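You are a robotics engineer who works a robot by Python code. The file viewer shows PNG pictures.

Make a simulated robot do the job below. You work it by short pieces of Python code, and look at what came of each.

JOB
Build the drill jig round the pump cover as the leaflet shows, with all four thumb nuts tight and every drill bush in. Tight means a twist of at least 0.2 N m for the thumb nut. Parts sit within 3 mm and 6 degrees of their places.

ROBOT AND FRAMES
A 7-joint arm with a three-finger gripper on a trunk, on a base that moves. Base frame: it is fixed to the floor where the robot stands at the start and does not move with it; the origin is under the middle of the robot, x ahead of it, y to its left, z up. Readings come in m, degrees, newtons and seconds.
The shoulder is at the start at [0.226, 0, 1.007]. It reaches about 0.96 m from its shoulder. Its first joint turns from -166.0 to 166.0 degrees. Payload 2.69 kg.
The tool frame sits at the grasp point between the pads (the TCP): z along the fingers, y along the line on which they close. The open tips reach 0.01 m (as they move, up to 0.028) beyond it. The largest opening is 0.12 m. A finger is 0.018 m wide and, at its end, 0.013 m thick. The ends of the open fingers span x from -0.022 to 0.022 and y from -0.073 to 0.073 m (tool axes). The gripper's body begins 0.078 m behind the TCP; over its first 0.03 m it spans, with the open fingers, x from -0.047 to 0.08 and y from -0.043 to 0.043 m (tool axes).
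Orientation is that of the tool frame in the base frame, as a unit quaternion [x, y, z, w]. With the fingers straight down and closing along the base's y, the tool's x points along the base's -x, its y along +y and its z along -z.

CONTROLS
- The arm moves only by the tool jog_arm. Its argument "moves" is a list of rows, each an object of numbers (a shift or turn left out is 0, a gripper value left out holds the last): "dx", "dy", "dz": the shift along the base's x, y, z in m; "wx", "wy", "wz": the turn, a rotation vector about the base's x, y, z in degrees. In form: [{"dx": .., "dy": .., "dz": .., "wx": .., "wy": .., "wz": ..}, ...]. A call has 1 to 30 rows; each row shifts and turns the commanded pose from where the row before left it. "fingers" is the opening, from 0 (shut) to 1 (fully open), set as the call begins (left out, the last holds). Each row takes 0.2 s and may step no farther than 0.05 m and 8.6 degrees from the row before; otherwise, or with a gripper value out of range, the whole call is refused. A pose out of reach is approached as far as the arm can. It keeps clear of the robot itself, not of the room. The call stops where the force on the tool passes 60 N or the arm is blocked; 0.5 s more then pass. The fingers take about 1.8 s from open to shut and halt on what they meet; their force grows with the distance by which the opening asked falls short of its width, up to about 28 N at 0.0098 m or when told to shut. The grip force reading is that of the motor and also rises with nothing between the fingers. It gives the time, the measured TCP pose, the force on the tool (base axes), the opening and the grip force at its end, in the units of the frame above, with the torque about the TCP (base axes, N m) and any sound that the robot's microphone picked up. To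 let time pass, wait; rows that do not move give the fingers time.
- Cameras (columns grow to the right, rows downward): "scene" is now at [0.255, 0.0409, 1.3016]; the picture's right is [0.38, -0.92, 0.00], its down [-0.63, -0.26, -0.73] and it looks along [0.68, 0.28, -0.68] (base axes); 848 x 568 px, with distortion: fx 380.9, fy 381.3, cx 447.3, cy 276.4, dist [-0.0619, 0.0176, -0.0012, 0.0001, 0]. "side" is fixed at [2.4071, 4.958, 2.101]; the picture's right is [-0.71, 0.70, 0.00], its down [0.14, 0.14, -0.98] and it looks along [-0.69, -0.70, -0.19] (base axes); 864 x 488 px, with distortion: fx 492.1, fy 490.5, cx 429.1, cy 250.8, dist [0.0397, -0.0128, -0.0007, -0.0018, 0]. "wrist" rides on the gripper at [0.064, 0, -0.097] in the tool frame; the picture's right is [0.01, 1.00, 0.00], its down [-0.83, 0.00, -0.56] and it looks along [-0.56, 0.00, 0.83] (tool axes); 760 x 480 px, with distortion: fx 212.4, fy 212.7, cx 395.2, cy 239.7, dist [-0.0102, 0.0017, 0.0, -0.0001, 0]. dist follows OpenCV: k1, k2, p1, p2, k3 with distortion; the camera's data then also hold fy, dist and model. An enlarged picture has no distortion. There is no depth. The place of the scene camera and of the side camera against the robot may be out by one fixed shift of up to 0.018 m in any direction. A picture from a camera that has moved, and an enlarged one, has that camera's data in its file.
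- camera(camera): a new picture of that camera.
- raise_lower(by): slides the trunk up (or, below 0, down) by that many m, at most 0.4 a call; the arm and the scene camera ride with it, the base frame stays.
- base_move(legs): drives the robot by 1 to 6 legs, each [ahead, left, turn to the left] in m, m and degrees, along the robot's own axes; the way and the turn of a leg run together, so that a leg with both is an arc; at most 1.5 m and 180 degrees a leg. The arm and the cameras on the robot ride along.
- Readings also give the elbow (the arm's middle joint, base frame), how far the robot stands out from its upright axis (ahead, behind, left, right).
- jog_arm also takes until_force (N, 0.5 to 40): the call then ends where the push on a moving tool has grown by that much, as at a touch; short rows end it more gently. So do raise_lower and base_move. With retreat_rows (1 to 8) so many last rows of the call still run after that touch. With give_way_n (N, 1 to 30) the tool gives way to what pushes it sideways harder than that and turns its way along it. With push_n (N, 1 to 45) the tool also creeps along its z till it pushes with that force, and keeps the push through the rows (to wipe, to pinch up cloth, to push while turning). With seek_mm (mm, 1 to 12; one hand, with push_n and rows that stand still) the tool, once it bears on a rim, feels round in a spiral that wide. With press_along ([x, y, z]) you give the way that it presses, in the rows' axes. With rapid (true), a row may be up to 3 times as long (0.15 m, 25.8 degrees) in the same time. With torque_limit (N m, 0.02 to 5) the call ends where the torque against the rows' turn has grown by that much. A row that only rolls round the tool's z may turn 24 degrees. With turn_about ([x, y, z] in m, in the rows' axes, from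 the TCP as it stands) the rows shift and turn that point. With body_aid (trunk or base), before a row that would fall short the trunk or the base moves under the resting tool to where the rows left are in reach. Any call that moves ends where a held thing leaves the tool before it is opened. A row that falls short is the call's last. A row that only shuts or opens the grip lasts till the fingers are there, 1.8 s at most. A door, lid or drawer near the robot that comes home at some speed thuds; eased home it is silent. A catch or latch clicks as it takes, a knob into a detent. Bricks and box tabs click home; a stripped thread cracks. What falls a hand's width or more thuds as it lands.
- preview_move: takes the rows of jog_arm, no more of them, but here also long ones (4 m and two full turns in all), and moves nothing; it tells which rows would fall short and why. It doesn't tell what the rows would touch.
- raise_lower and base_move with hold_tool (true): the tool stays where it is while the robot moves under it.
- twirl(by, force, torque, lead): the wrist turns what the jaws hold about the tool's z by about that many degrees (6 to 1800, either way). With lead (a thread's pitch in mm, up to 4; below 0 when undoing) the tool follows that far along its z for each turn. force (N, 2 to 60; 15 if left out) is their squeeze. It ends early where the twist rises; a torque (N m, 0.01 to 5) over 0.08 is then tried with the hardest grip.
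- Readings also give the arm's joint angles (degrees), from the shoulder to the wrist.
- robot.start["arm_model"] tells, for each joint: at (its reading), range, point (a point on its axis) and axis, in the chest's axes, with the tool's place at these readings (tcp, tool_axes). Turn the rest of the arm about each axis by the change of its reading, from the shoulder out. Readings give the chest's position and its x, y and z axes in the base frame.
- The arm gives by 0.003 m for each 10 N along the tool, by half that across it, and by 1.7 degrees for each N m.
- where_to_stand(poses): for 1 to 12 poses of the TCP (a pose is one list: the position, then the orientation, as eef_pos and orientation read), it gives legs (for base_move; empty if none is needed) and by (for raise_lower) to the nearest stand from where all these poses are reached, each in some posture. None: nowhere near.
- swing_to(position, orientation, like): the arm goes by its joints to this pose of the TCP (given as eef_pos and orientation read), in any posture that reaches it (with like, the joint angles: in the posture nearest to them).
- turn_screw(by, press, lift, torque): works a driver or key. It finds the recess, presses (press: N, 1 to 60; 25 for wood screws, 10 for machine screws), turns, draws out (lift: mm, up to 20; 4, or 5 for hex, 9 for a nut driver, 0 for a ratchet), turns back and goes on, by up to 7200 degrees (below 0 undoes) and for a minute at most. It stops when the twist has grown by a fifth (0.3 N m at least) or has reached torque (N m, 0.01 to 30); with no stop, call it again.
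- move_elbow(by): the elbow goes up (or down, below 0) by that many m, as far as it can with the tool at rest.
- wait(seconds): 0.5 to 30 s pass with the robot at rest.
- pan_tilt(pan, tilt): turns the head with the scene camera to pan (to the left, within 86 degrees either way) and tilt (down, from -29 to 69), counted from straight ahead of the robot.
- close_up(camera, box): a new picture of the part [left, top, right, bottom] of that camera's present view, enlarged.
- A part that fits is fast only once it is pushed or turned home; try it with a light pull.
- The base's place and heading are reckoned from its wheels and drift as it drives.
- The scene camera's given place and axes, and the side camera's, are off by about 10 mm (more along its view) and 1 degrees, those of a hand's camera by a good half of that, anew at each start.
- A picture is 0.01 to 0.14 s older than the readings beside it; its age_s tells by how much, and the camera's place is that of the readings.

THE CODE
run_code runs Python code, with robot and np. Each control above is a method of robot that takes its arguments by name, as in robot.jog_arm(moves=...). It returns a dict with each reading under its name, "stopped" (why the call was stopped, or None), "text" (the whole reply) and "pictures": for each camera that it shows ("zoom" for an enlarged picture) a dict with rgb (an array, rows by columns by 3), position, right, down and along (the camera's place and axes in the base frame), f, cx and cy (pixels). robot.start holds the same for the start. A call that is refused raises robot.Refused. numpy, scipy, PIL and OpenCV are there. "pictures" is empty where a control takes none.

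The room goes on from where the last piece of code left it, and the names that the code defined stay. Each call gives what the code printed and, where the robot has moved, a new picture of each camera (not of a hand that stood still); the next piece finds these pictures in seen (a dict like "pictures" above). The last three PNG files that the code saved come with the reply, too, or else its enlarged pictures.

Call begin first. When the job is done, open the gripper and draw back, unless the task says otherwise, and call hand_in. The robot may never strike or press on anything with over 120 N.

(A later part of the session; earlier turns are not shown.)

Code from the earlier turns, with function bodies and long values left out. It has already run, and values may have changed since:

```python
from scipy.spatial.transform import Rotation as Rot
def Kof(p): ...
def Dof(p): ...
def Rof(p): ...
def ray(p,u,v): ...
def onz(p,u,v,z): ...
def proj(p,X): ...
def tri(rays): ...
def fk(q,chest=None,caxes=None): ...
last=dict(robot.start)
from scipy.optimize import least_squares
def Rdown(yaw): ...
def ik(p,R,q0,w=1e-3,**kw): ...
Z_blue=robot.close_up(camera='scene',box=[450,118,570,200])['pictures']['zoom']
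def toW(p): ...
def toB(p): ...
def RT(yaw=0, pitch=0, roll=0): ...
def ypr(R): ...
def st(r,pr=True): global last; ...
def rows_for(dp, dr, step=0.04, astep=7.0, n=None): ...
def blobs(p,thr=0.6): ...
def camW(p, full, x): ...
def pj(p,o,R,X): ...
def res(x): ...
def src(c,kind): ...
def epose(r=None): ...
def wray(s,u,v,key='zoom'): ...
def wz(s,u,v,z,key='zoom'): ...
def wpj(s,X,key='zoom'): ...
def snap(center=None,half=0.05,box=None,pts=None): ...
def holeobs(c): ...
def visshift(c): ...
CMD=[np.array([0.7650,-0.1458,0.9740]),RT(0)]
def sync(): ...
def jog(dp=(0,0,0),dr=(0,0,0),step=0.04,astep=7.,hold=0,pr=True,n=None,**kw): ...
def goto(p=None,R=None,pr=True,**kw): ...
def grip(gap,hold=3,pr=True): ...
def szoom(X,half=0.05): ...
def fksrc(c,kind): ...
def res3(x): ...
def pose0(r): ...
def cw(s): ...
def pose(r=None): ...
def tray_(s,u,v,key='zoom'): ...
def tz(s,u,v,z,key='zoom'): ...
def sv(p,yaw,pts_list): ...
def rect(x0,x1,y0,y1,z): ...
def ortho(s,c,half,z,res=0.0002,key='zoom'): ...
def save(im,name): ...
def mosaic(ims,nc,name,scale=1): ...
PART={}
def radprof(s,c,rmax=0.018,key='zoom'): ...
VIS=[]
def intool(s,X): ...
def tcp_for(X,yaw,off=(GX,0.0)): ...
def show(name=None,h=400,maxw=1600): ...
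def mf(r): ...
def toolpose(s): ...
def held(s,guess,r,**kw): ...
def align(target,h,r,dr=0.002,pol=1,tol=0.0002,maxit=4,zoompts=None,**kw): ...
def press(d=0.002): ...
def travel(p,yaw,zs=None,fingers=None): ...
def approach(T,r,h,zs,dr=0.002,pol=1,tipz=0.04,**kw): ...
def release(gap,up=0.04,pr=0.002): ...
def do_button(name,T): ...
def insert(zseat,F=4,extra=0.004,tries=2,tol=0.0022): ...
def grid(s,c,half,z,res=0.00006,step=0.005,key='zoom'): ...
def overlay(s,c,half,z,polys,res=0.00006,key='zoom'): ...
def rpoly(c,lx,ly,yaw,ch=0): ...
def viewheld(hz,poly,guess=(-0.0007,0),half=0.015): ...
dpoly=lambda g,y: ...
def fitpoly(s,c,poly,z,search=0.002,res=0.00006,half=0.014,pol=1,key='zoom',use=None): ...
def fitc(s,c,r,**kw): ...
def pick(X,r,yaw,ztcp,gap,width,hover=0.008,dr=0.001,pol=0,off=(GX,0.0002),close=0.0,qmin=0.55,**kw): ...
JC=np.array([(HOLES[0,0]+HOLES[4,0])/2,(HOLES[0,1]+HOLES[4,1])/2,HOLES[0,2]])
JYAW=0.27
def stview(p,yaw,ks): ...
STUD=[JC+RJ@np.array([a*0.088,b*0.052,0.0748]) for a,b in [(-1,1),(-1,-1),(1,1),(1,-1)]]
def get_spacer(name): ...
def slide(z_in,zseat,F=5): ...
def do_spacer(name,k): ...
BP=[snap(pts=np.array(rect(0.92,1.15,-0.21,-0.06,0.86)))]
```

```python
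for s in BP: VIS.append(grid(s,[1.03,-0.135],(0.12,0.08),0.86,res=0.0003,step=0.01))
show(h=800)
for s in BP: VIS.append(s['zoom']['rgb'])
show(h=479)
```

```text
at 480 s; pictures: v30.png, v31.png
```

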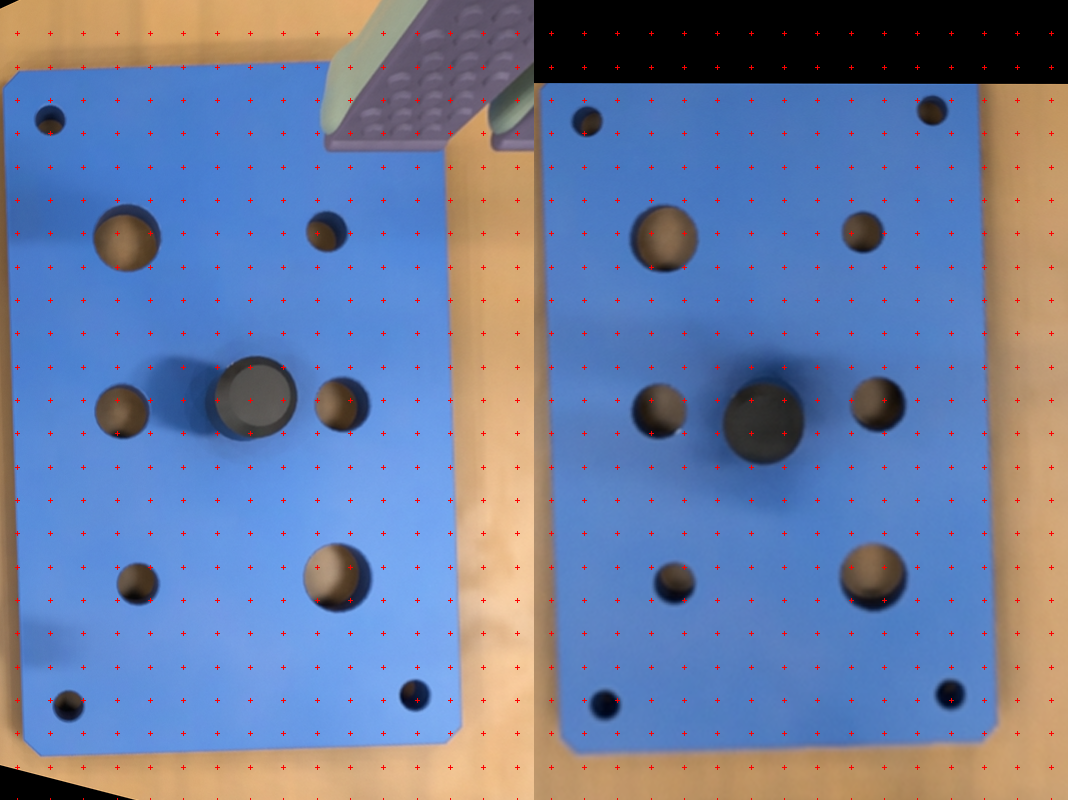

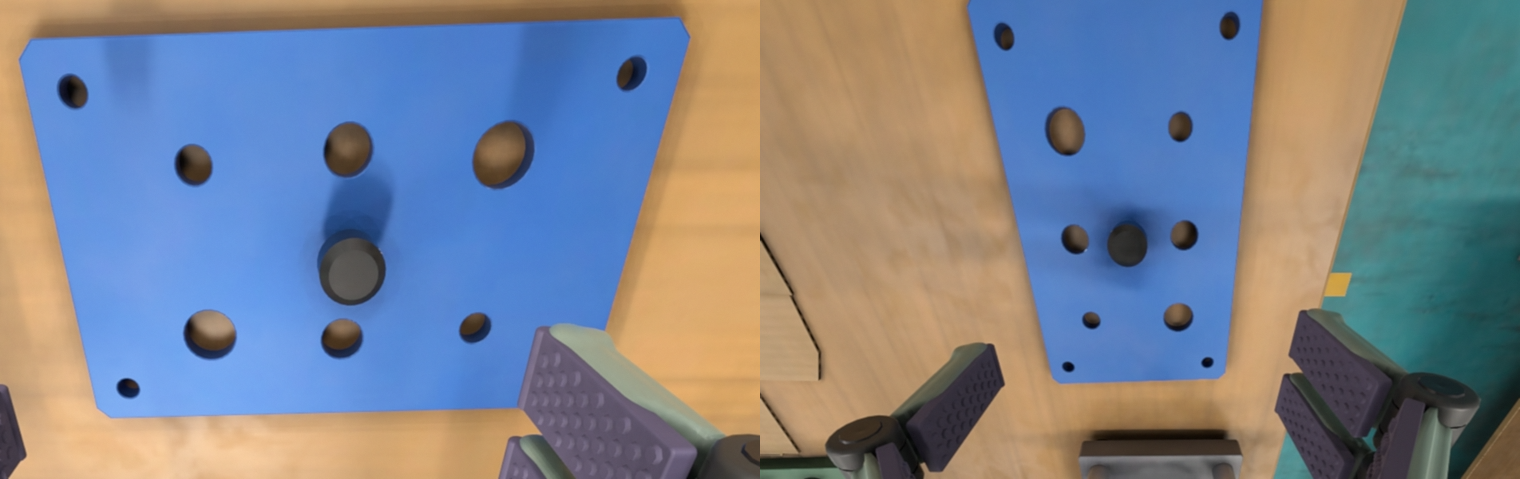

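```python
def px2w(j,i): return np.array([1.15-i*0.0003,-0.055-j*0.0003,0.86])
G={'c_fl':((50,120),0.0045),'c_nl':((68,706),0.0045),'c_nr':((415,695),0.0045),'c_fr':((396,110),0.0045),'L_far':((127,238),0.0101),'L_near':((338,577),0.0101),'M_l':((122,411),0.0081),'M_r':((342,404),0.0081),'S_far':((327,232),0.0062),'S_near':((138,584),0.0062)}
BH={}
for n,((j,i),r) in G.items():
    rs=[]
    for k,s in enumerate(BP):
        if n=='c_fr' and k==0: continue
        c,rr,q=fitc(s,px2w(j,i),r,dr=0.0018,pol=1,show=False,minw=0.3)
        o,_=cw(s);d=c-o;rs.append((o,d/np.linalg.norm(d)))
        print(n,k,(c*1000).round(1),round(rr*2000,1),round(q,2),end=' | ')
        BH.setdefault(n,[]).append(c)
    print((tri(rs)[0]*1000).round(1) if len(rs)>1 else '')
Pc={n:np.mean(v,0) for n,v in BH.items()}
cen=np.mean([Pc[n] for n in ('c_fl','c_nl','c_nr','c_fr')],0)
v=(Pc['c_fl']-Pc['c_nl'])+(Pc['c_fr']-Pc['c_nr']);byaw=np.degrees(np.arctan2(v[1],v[0]))
Rb=Rot.from_euler('z',byaw,degrees=True).as_matrix()
print(cen*1000,byaw)
PH={n:Rb.T@(Pc[n]-cen) for n in Pc}
for n in PH: print(n,(PH[n]*1000).round(1))
# knob top height from view 0
o,d=wray(BP[0],352,273)
t=np.dot(cen[:2]-o[:2],d[:2])/np.dot(d[:2],d[:2]);print('knob top',(o+t*d)*1000)
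for uv in [(374,182),(373,232),(366,268)]:
    o,d=ray(Z_blue,*uv);print(uv,toW(o),toW(d))
```

```text
c_fl 0 [1114.   -69.9  860. ] 8.9 0.98 | c_fl 1 [1113.6  -70.9  860. ] 9.0 0.83 | [1114.2  -70.2  858.9]
c_nl 0 [938.5 -75.4 860. ] 9.0 0.72 | c_nl 1 [938.9 -76.2 860. ] 8.7 0.48 | [937.8 -75.6 857.9]
c_nr 0 [ 941.5 -179.4  860. ] 9.3 0.72 | c_nr 1 [ 941.7 -179.9  860. ] 8.7 0.48 | [ 941.1 -180.1  858.7]
c_fr 1 [1117.  -174.4  860. ] 8.9 0.85 | 
L_far 0 [1078.7  -92.9  860. ] 20.3 0.87 | L_far 1 [1078.5  -93.9  860. ] 20.4 0.68 | [1078.9  -93.4  858.5]
L_near 0 [ 976.9 -156.   860. ] 20.7 0.72 | L_near 1 [ 977.  -156.7  860. ] 20.4 0.52 | [ 976.6 -156.7  858.7]
M_l 0 [1026.6  -91.5  860. ] 16.5 0.76 | M_l 1 [1026.9  -92.5  860. ] 16.5 0.52 | [1026.7  -91.9  857.7]
M_r 0 [1028.8 -157.4  860. ] 16.4 0.63 | M_r 1 [1028.8 -158.   860. ] 16.5 0.63 | [1028.8 -158.   858.8]
S_far 0 [1080.6 -152.9  860. ] 12.2 0.82 | S_far 1 [1080.4 -153.5  860. ] 12.5 0.77 | [1080.6 -153.4  859.3]
S_near 0 [974.9 -96.1 860. ] 12.6 0.85 | S_near 1 [975.3 -97.1 860. ] 12.3 0.53 | [974.4 -96.5 857.5]
[1027.7733 -125.0755  860.    ] 1.7445729580899962
c_fl [87.7 52.   0. ]
c_nl [-87.5  51.9   0. ]
c_nr [-87.8 -51.9   0. ]
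c_fr [ 87.6 -52.    0. ]
L_far [51.7 30.1  0. ]
L_near [-51.8 -29.7   0. ]
M_l [ 0.  33.1  0. ]
M_r [  0.  -32.6   0. ]
S_far [ 51.8 -29.7   0. ]
S_near [-51.8  30.1   0. ]
knob top [1027.8743 -125.0294  884.7299]
(374, 182) [ 0.3925 -0.0318  1.289 ] [ 0.8522 -0.1381 -0.5046]
(373, 232) [ 0.3925 -0.0318  1.289 ] [ 0.8433 -0.1386 -0.5192]
(366, 268) [ 0.3925 -0.0318  1.289 ] [ 0.837  -0.1366 -0.5299]
at 480 s; pictures: none, as the robot has not moved
```

```python
PH={'c_fl':(88,52),'c_nl':(-88,52),'c_nr':(-88,-52),'c_fr':(88,-52),'L_far':(52,30),'L_near':(-52,-30),'M_l':(0,33),'M_r':(0,-33),'S_far':(52,-30),'S_near':(-52,30)}
PH={k:np.array([a/1000,b/1000,0]) for k,(a,b) in PH.items()}
ZSAFE=0.98
try:
    h,s=pick([1.0278,-0.1250,0.885],0.0077,-90+byaw,0.895,0.036,0.020,dr=0.0006,off=(-0.0004,0.0002),qmin=0.4)
    VIS.append(s['zoom']['rgb'])
    r=jog([0,0,0.012],step=0.002,hold=5)
    s=snap(box=[160,20,620,310]);HP=s
    VIS.append(s['zoom']['rgb'])
finally: show(h=400);ZSAFE=1.01
```

```text
pick [1027.7 -126.2  885. ] dia 16.3 q 1.00 d [-0.47 -3.41]
Traceback (most recent call last):
  File "code64", line 6, in <module>
    h,s=pick([1.0278,-0.1250,0.885],0.0077,-90+byaw,0.895,0.036,0.020,dr=0.0006,off=(-0.0004,0.0002),qmin=0.4)
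        ~~~~^^^^^^^^^^^^^^^^^^^^^^^^^^^^^^^^^^^^^^^^^^^^^^^^^^^^^^^^^^^^^^^^^^^^^^^^^^^^^^^^^^^^^^^^^^^^^^^^^^
  File "code52", line 16, in pick
    VIS.append(s['zoom']['rgb']);raise RuntimeError('unsure pick')
                                 ^^^^^^^^^^^^^^^^^^^^^^^^^^^^^^^^^
RuntimeError: unsure pick
at 485 s; pictures: scene, wrist, side, v32.png
```

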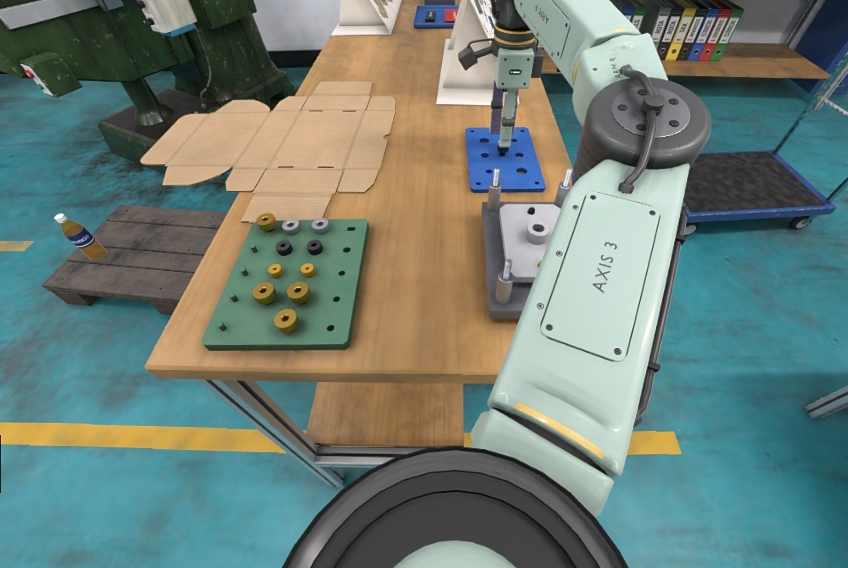

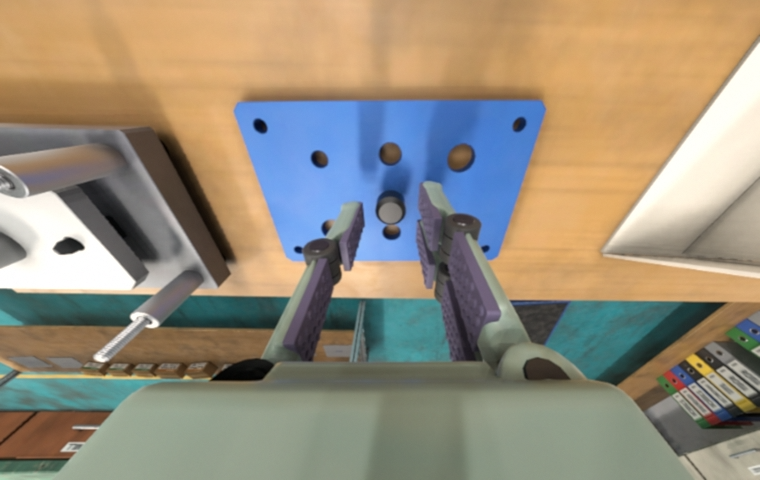

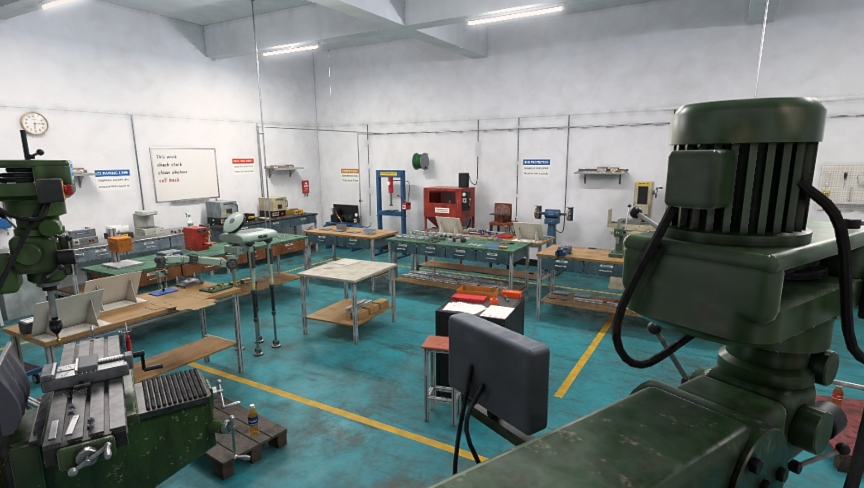

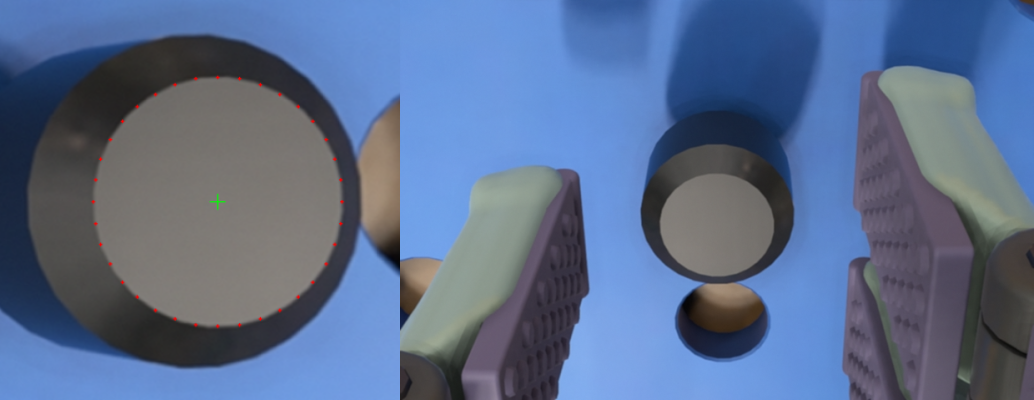

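```python
print(CMD[0]*1000,pose()[0]*1000,epose()[0]*1000,last['joint angles'])
def fitplate(s,zt,guess=(0,0,0),names=None,show_=False):
    """plate pose in the tool frame from its holes; guess: x,y (m), yaw(deg) in W of the plate centre"""
    pts=[];mod=[]
    R0=Rot.from_euler('z',guess[2],degrees=True).as_matrix()
    for n in names:
        r={'c':0.0045,'L':0.0102,'M':0.0082,'S':0.0062}[n[0]]
        X=np.array([guess[0],guess[1],zt])+R0@PH[n]
        c,rr,q=fitc(s,X,r,dr=0.0018,pol=1,show=show_,minw=0.3)
        if q>0.45:
            o,Rr=cw(s);uv=wpj(s,c)[0];pts.append(uv);mod.append(PH[n])
    pts=np.array(pts);mod=np.array(mod)
    def f(x):
        R=Rot.from_euler('ZYX',x[3:6],degrees=True).as_matrix()
        return np.r_[(wpj(s,x[:3]+mod@R.T)-pts).ravel(),x[4:6]*0.05]
    sol=least_squares(f,[guess[0],guess[1],zt,guess[2],0,0],x_scale=[1e-3]*3+[.1]*3)
    print(' plate',(sol.x[:3]*1000).round(2),sol.x[3:].round(2),'n',len(pts),'rms',sol.fun.std().round(2))
    return sol.x
s=snap(box=[210,70,570,298])
x=fitplate(s,0.859,(1.0278,-0.125,1.75),['c_fl','c_nl','S_near','M_l','L_far','c_nr'])
P,Rt=toolpose(s);d=x[:3]-(P+Rt@np.array([-0.0004,0.0002,0.03]));d[2]=0;print(d*1000)
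assert np.linalg.norm(d)<0.004
d[2]=0.897-CMD[0][2]
r=jog(d,step=0.004,until_force=5,hold=2);assert not r['stopped']
r=grip(0,hold=5)
s=snap(box=[190,60,590,312]);x=fitplate(s,0.859,(1.0278,-0.125,1.75),['c_fl','c_nl','S_near','M_l','L_far','c_nr']);print(intool(s,x[:3])*1000)
r=jog([0,0,0.012],step=0.002,hold=5)
s=snap(box=[190,60,590,312]);x=fitplate(s,0.870,(x[0],x[1],x[3]),['c_fl','c_nl','S_near','M_l','L_far','c_nr'],True);print(intool(s,x[:3])*1000)
VIS.append(s['zoom']['rgb']);show(h=260)
```

```text
[1027.5879 -124.6063  921.    ] [1027.97   -122.3783  921.2668] [1028.3095 -123.7783  921.    ] [32.1, 103.6, -89.0, 47.4, -80.5, 99.9, -75.3]
 plate [1027.5  -124.4   859.79] [ 1.87 -0.24 -0.37] n 6 rms 0.26
[-0.6661 -1.6598  0.    ]
t487 p [1027.1 -126.5  897.1] ypr [-88.58   0.06  -0.13] F [ 0.5  0.1 -0.1] M [ 0.01 -0.02 -0.01] gap 0.0357 gf 0.2 | mean force: [0.49, 0.3, -0.23]
t489 p [1027.1 -126.5  897.1] ypr [-88.58   0.06  -0.13] F [-0.4 -0.1  0.5] M [ 0.01 -0.09 -0.01] gap 0.0212 gf 27.8 | mean force: [0.2, -0.05, -0.04]
 plate [1027.02 -125.51  859.38] [ 1.76  0.04 -0.24] n 6 rms 0.21
[ 0.9925  0.056  37.7539]
t491 p [1027.  -124.9  909.3] ypr [-88.53   0.1   -0.17] F [-0.3 -0.3 -7.1] M [-0.03  0.02 -0.02] gap 0.0212 gf 28.3 | mean force: [-0.37, -0.27, -7.1]
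 plate [1026.88 -123.87  871.64] [ 1.79 -0.06 -0.22] n 6 rms 0.08
[ 0.929  -0.0127 37.6624]
at 491 s; pictures: scene, wrist, side, v33.png
```

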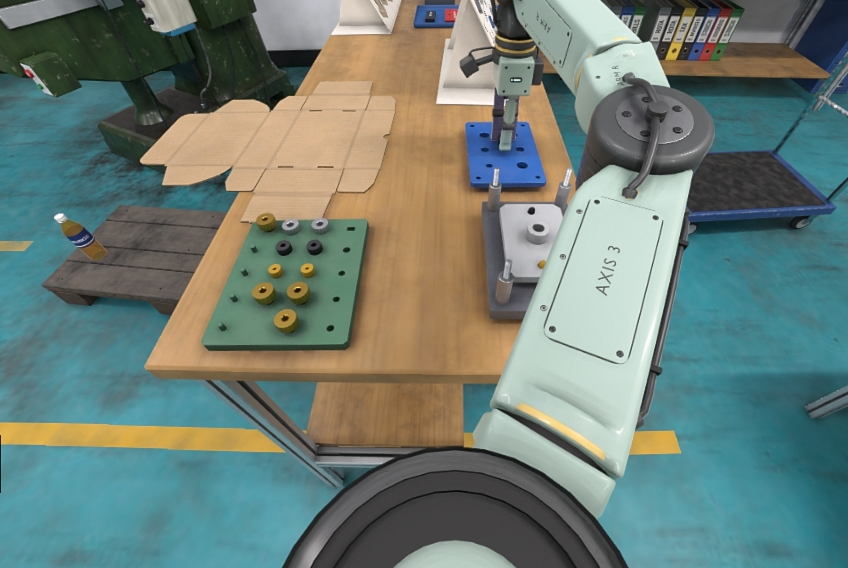

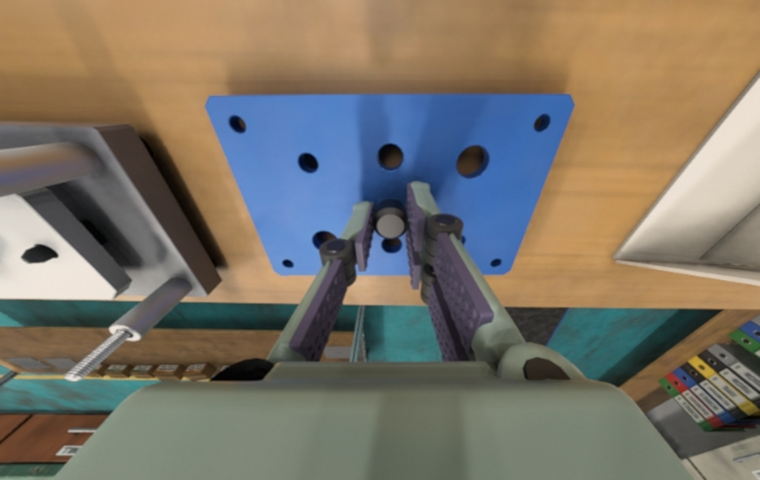

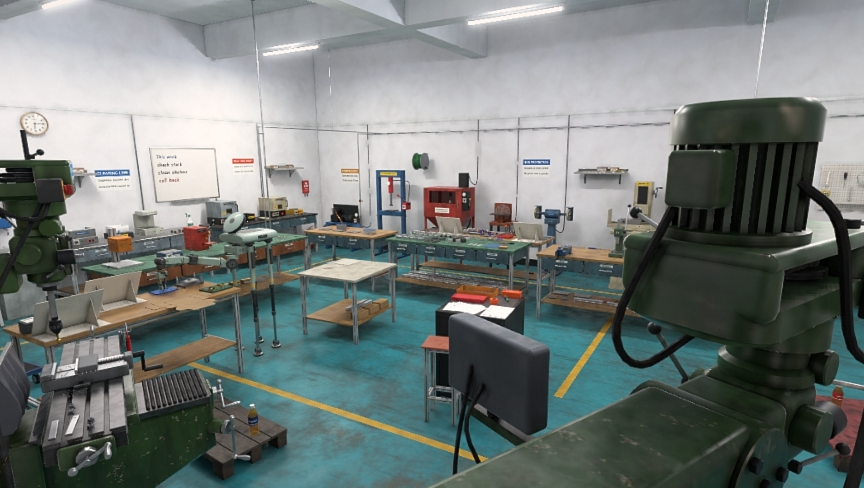

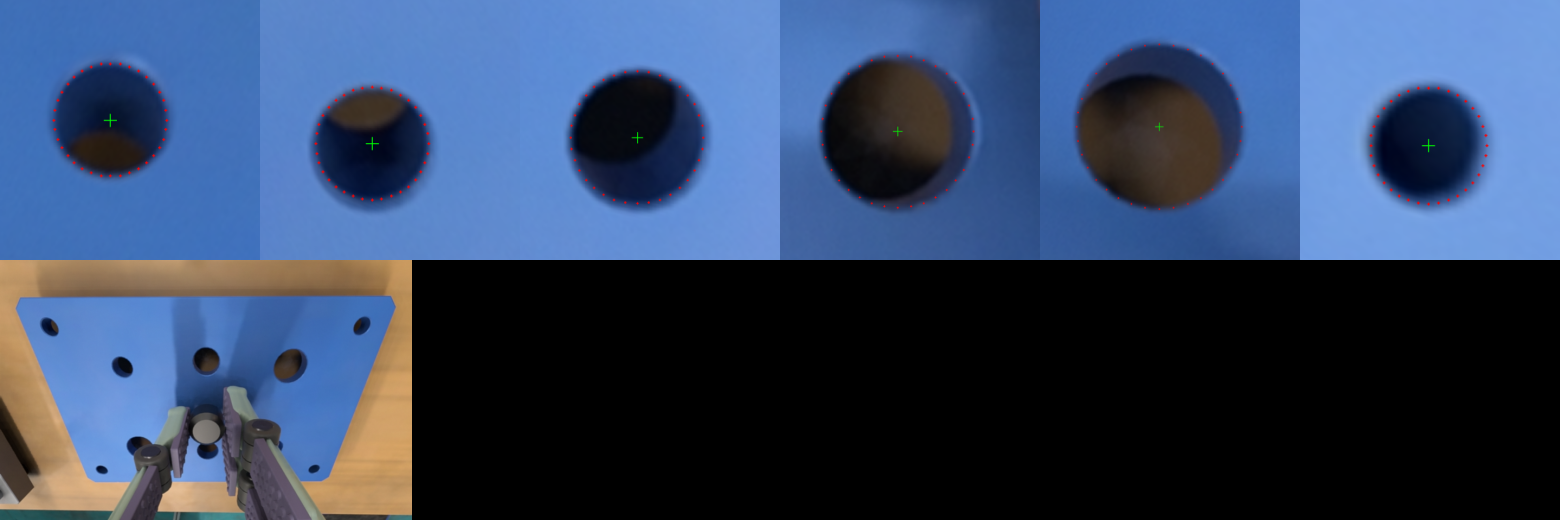

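```python
goto([CMD[0][0],CMD[0][1],0.96],step=0.01)
goto([0.995,-0.135,1.02],step=0.015)
YP=-90+JYAW-0.32
hp=np.array([0.00093,0.0,0.0477])
p=tcp_for(JC,YP,hp);p[2]=1.02
goto(p+[0,-0.03,0],RT(YP),step=0.015,hold=2)
goto(p+[0,-0.03,-0.008],hold=4)
def platecheck():
    P,Rt=pose();g=P+Rt@[0.00093,0,0.0377]
    s=snap(box=[190,60,590,312]);x=fitplate(s,g[2],(g[0],g[1],ypr(Rt)[0]+90.3),['c_fl','c_nl','S_near','M_l','L_far','c_nr']);print(intool(s,x[:3])*1000)
    return s,x
s,x=platecheck();VIS.append(s['zoom']['rgb'])
SS=[]
for k in (0,2):
    s=snap(STUD[k],0.015);c,rr,q=fitc(s,STUD[k],0.0028,dr=0.0011);print(k,c*1000,(c-STUD[k])*1000,rr*2000,q);SS.append(c)
show(h=300)
```

```text
t493 p [1027.6 -125.8  960.4] ypr [-88.5    0.14  -0.08] F [ 0.4 -0.4 -7.3] M [ 0.01  0.01 -0.04] gap 0.0212 gf 27.5 | 
t494 p [ 994.6 -135.2 1021.4] ypr [-88.59   0.15  -0.01] F [ 0.2  0.3 -6.9] M [ 0.01 -0.02 -0.04] gap 0.0212 gf 27.8 | 
t498 p [ 760.4 -175.7 1020. ] ypr [-90.08  -0.18  -0.07] F [ 0.2 -0.1 -7.3] M [-0.01  0.01 -0.01] gap 0.0212 gf 27.7 | mean force: [-0.6, 0.07, -7.2]
t499 p [ 759.9 -175.5 1012.5] ypr [-90.1   -0.14  -0.09] F [-0.2  0.5 -6.9] M [ 0.01 -0.03  0.  ] gap 0.0212 gf 27.4 | mean force: [0.19, 0.07, -7.28]
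 plate [ 759.75 -174.63  974.88] [ 0.24 -0.24 -0.44] n 6 rms 0.25
[ 0.9236 -0.1375 37.5823]
0 [671.2158 -94.0646 954.1937] [-0.3029  0.097   0.    ] 5.533442376602687 0.9833333333333333
2 [847.184  -93.258  954.1937] [-0.3328  0.0743  0.    ] 5.537324854649591 0.9
at 499 s; pictures: scene, wrist, side, v34.png
```

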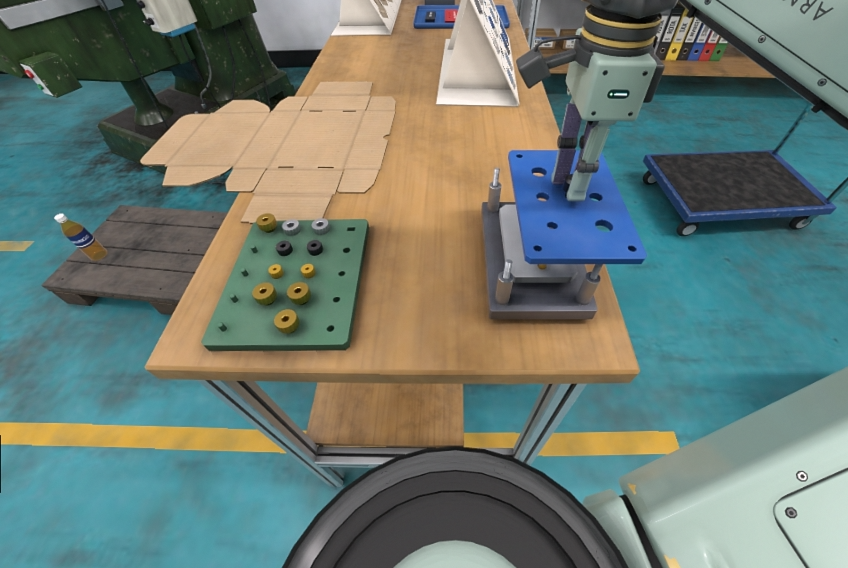

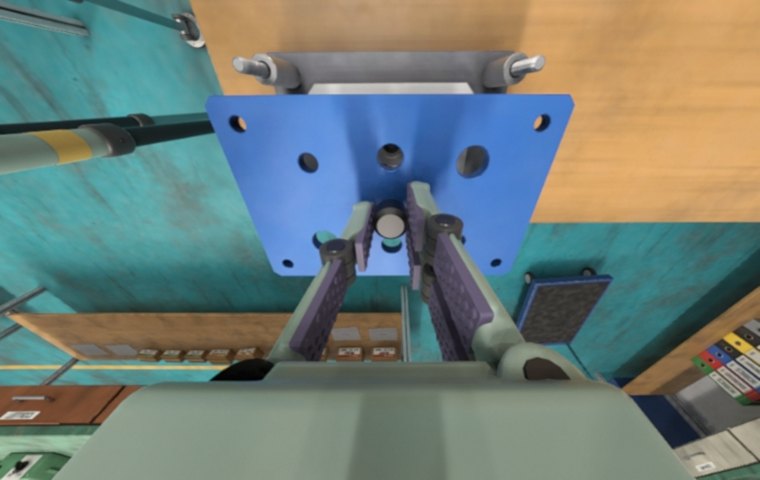

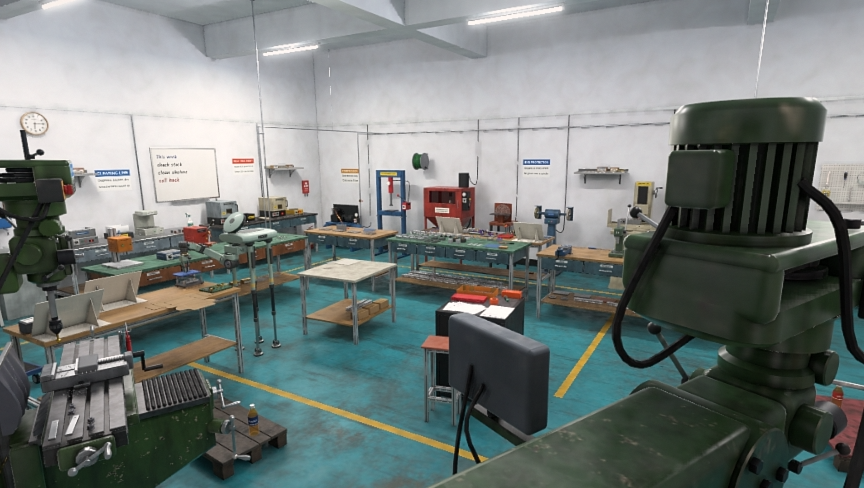

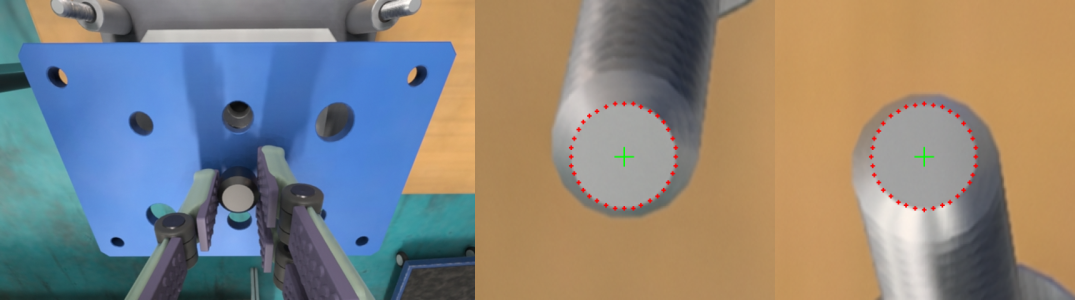

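```python
P0=pose()[0]
jog([-0.0003,0.02896,0],step=0.008,hold=2)
jog([0,0,-0.007],step=0.002,hold=3)
print((pose()[0]-P0)*1000)
r=jog([0,0,-0.012],step=0.001,until_force=5,hold=3)
s=snap(box=[190,60,590,312]);VIS.append(s['zoom']['rgb'])
VIS.append(szoom(JC+[-0.05,0,0.07],0.1)['rgb']);show()
```

```text
t500 p [ 760.  -147.9 1011.9] ypr [-90.21  -0.18  -0.13] F [ 0.5  0.4 -6. ] M [-0.01 -0.01  0.03] gap 0.0212 gf 27.8 | mean force: [-0.55, 0.13, -6.92]
t502 p [ 759.2 -146.4 1005.1] ypr [-90.01  -0.22  -0.07] F [-0.  -0.6 -7.7] M [-0.01  0.    0.01] gap 0.0212 gf 27.6 | mean force: [-0.18, -0.08, -7.18]
[-0.7875 29.0812 -7.3591]
t505 p [ 759.4 -146.6  992.8] ypr [-90.02  -0.2   -0.07] F [ 0.   0.5 -7.1] M [-0.01  0.02  0.01] gap 0.0212 gf 27.9 | mean force: [-0.1, -0.3, -6.92]
at 505 s; pictures: scene, wrist, side, v35.png
```

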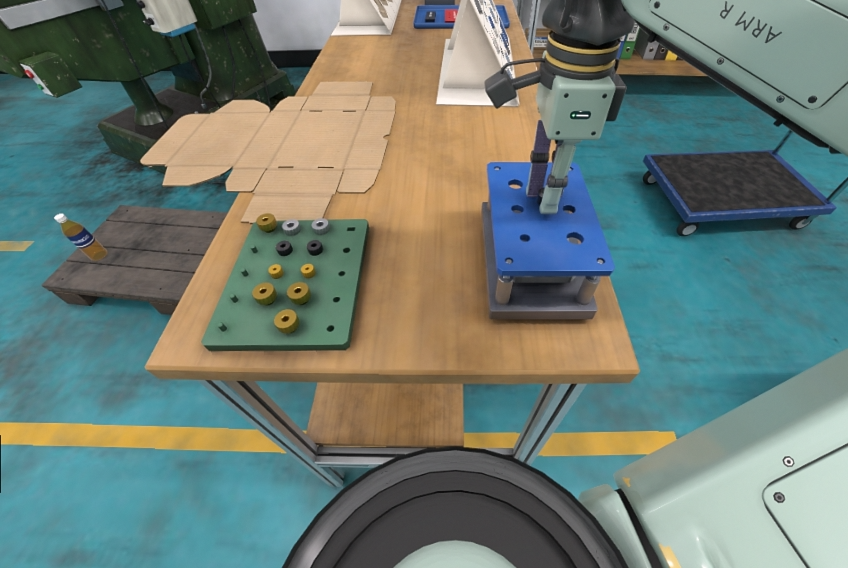

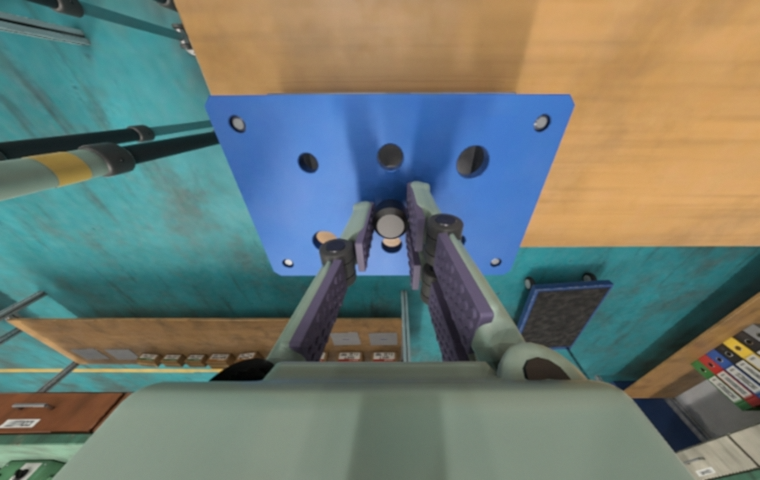

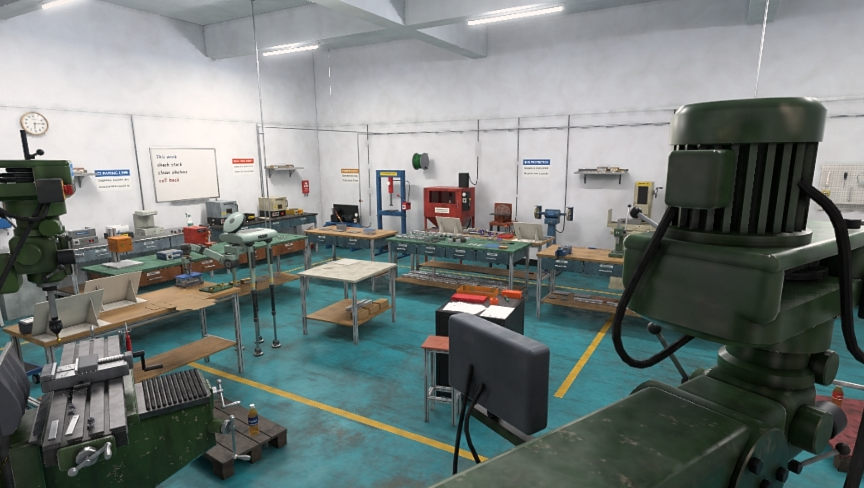

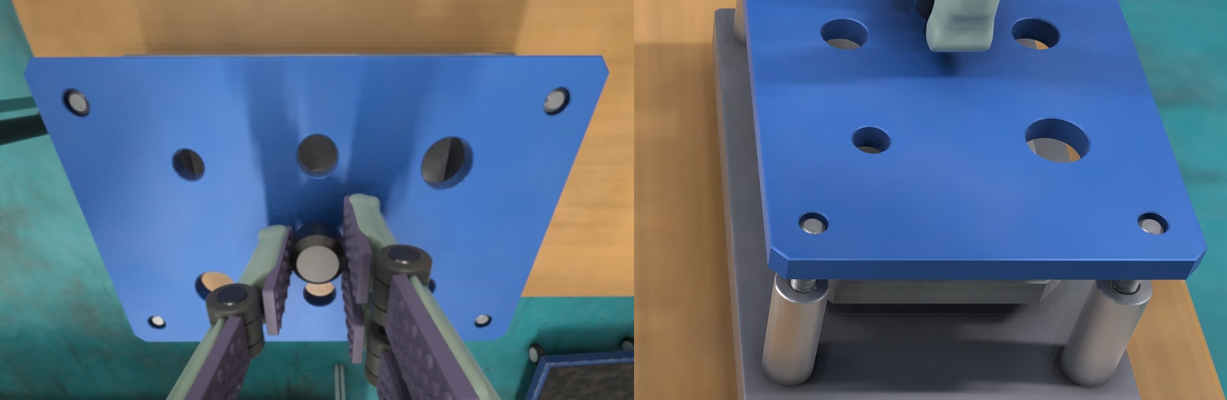

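```python
ok=insert(0.9731,F=8,extra=0.006,tol=0.0025)
if ok:
    release(0.036,up=0.04,pr=0.004)
    grip(0.09,hold=5,pr=False)
    s=snap(box=[190,70,590,322]);x=fitplate(s,0.9354,(JC[0],JC[1],JYAW),['S_near','M_l','L_far','L_near','S_far','M_r']);VIS.append(s['zoom']['rgb'])
    VIS.append(szoom(JC+[-0.07,0,0.05],0.1)['rgb'])
    VIS.append(szoom(PART['nut1'],0.03)['rgb'])
    show()
```

```text
t510 p [ 759.4 -146.5  973.7] ypr [-90.09  -0.09   0.01] F [ 0.6  1.1 -4.7] M [-0.01 -0.07  0.03] gap 0.0212 gf 27.6 | stopped in row 25: the force on the tool changed by as much as was asked; the commanded pose now lies on the row's line, as far along as the tool got
 insert z 973.7 want 973.1 True
t512 p [ 760.2 -146.6  973.4] ypr [-90.03  -0.15   0.  ] F [-0.7 -0.8  4.4] M [-0.02  0.03  0.03] gap 0.0212 gf 28.0 | mean force: [0.24, -0.52, 4.37]
 plate [ 759.78 -145.48  935.32] [ 0.19 -0.08 -0.25] n 6 rms 0.08
at 518 s; pictures: scene, wrist, side, v36.png
```

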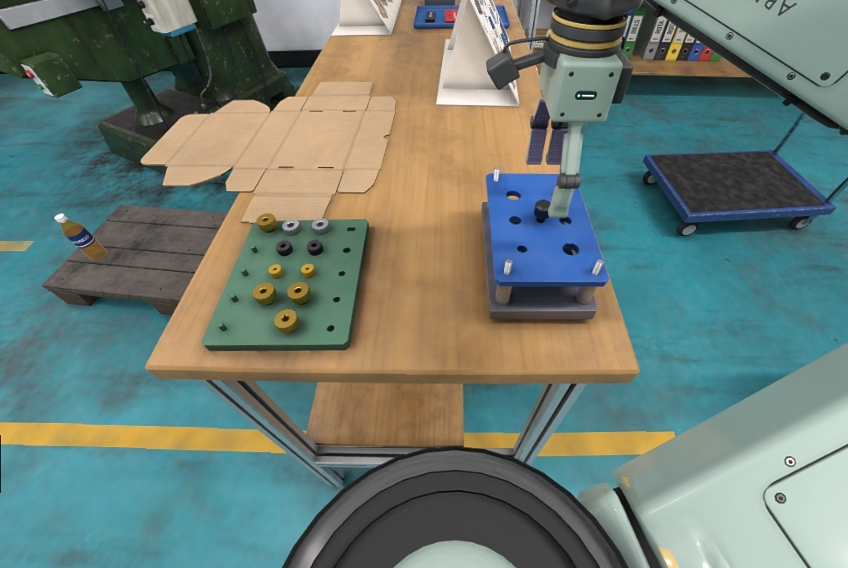

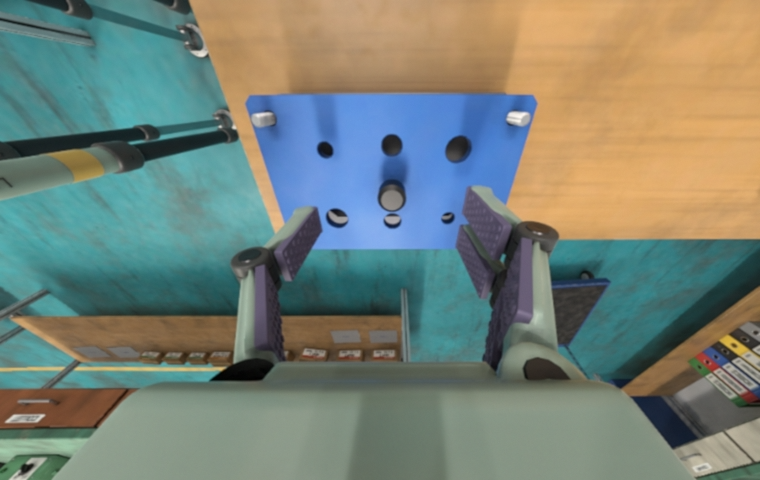

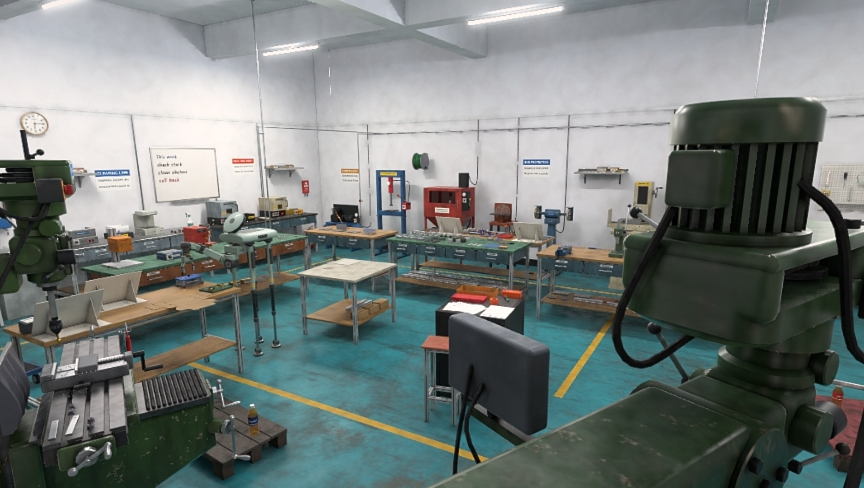

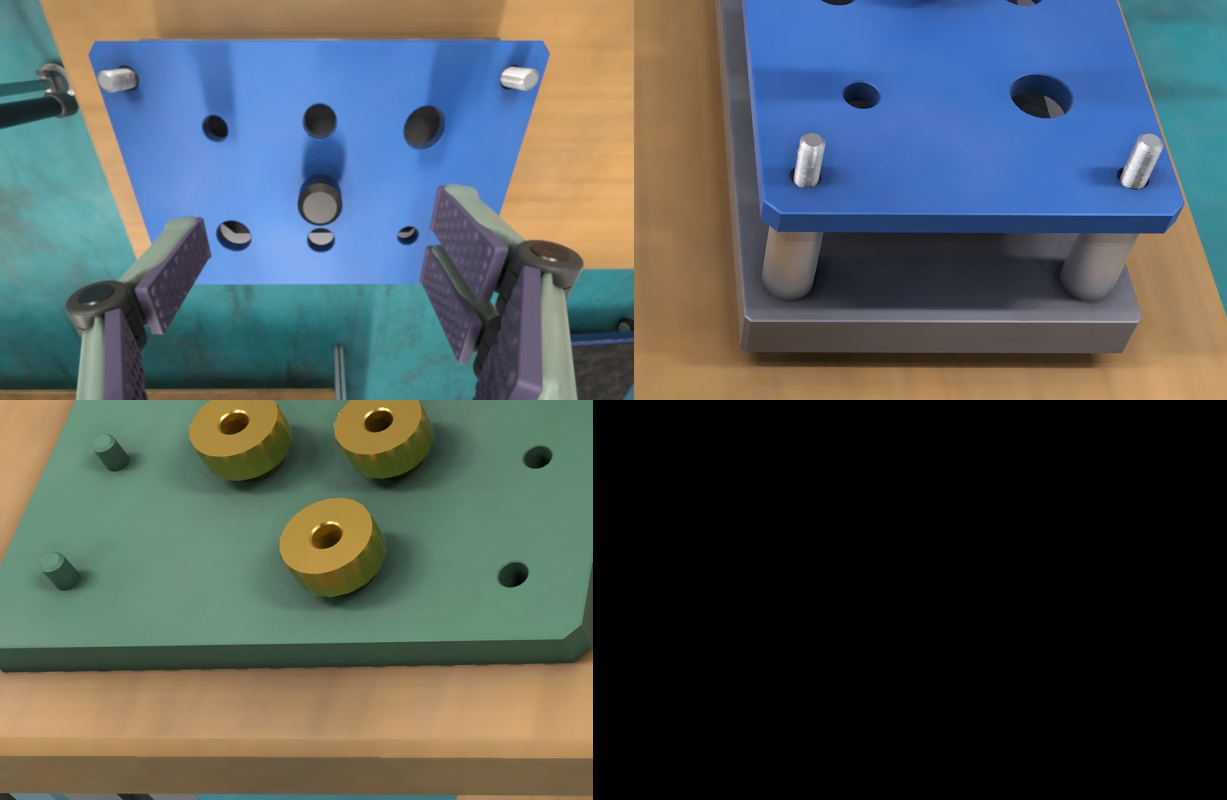

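```python
ZSAFE=1.03
def get_nut(name,yaw):
    X=PART[name].copy();X[2]=0.8864
    h,s=pick(X,0.0049,yaw,0.9012,0.036,0.027,dr=0.0005,off=(-0.0003,0.0002),qmin=0.45)
    r=jog([0,0,0.024],step=0.003,hold=3)
    s=snap(CMD[0]+[0,0,-0.02],0.025)
    h1,rr,q=held(s,h,0.0049,dr=0.0006);print(' held',h1*1000,rr*2000,q)
    h2,rr2,q2=held(s,h,0.0135,dr=0.0007);print(' held outer',h2*1000,rr2*2000,q2)
    VIS.append(s['zoom']['rgb'])
    return h1 if q>0.5 else h
try:
    h=get_nut('nut1',0)
    T=STUD[0]
    travel(tcp_for(T,10,h),10)
    s=approach(T,0.0028,h,[1.04,1.03,0.995],dr=0.0011,pol=0,tipz=0.035)
    print(last['text'])
    VIS.append(s['zoom']['rgb'])
    VIS.append(szoom(T,0.04)['rgb'])
finally: show(h=300)
```

```text
pick [635.6 174.  886.4] dia 8.7 q 0.95 d [-0.05  1.12]
t524 p [635.8 175.  900.6] ypr [ 0.01 -0.09  0.1 ] F [-0.1  0.2  0.5] M [-0.01  0.01  0.03] gap 0.0356 gf 0.1 | mean force: [-0.09, -0.07, 0.16]
t526 p [635.6 175.1 900.4] ypr [ 0.01 -0.    0.16] F [ 0.1 -0.2 -0.1] M [-0.01 -0.04 -0.03] gap 0.0271 gf 27.7 | mean force: [0.07, -0.19, 0.13]
 held [-0.22 -0.61 14.01] dia 9.0 q 0.23
t528 p [635.8 175.8 924. ] ypr [-0.05 -0.04  0.06] F [ 0.7 -0.3 -0.1] M [ 0.01 -0.    0.02] gap 0.0271 gf 27.7 | mean force: [-0.18, -0.45, -0.51]
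 held [-0.544   0.0435 14.0144] 9.536031163427495 0.6416666666666667
 held outer [-0.4881  0.2679 14.0145] 27.00882029952466 0.75
 align [671.7 -94.1 954.2] dia 5.5 q 0.94 d [0.35 0.38]
 align [671.5 -94.2 954.2] dia 5.5 q 0.95 d [-0.55 -0.57]
t: 535.3
eef_pos: [0.6745, 0.0639, 0.9965]
orientation: [-0.202, 0.979, -0.002, 0.0]
force: [-0.4, -0.4, -0.7]
mean force: [0.04, -0.19, -1.18]
moment: [0.0, 0.01, -0.03]
finger_gap: 0.0271
grip_force: 28.0
joint angles: [79.7, 106.1, -57.7, 126.7, -57.1, 104.5, -134.1]
elbow: [0.5253, -0.2495, 1.1219]
joints allow a turn about the tool's z of: [30.0, -40.0]
trunk travel left (down, up): [-0.581, 0.032]
robot x, y, heading: [0.1433, 0.0008, 13.4]
stands out: [0.584, 0.306, 0.306, 0.401]
chest position: [0.2641, 0.0295, 1.0046]
chest axes: [[0.973, 0.231, 0.0], [-0.231, 0.973, 0.0], [0.0, 0.0, 1.0]]
head pan, tilt: [0.0, 50.0]
at 535 s; pictures: scene, wrist, side, v37.png
```

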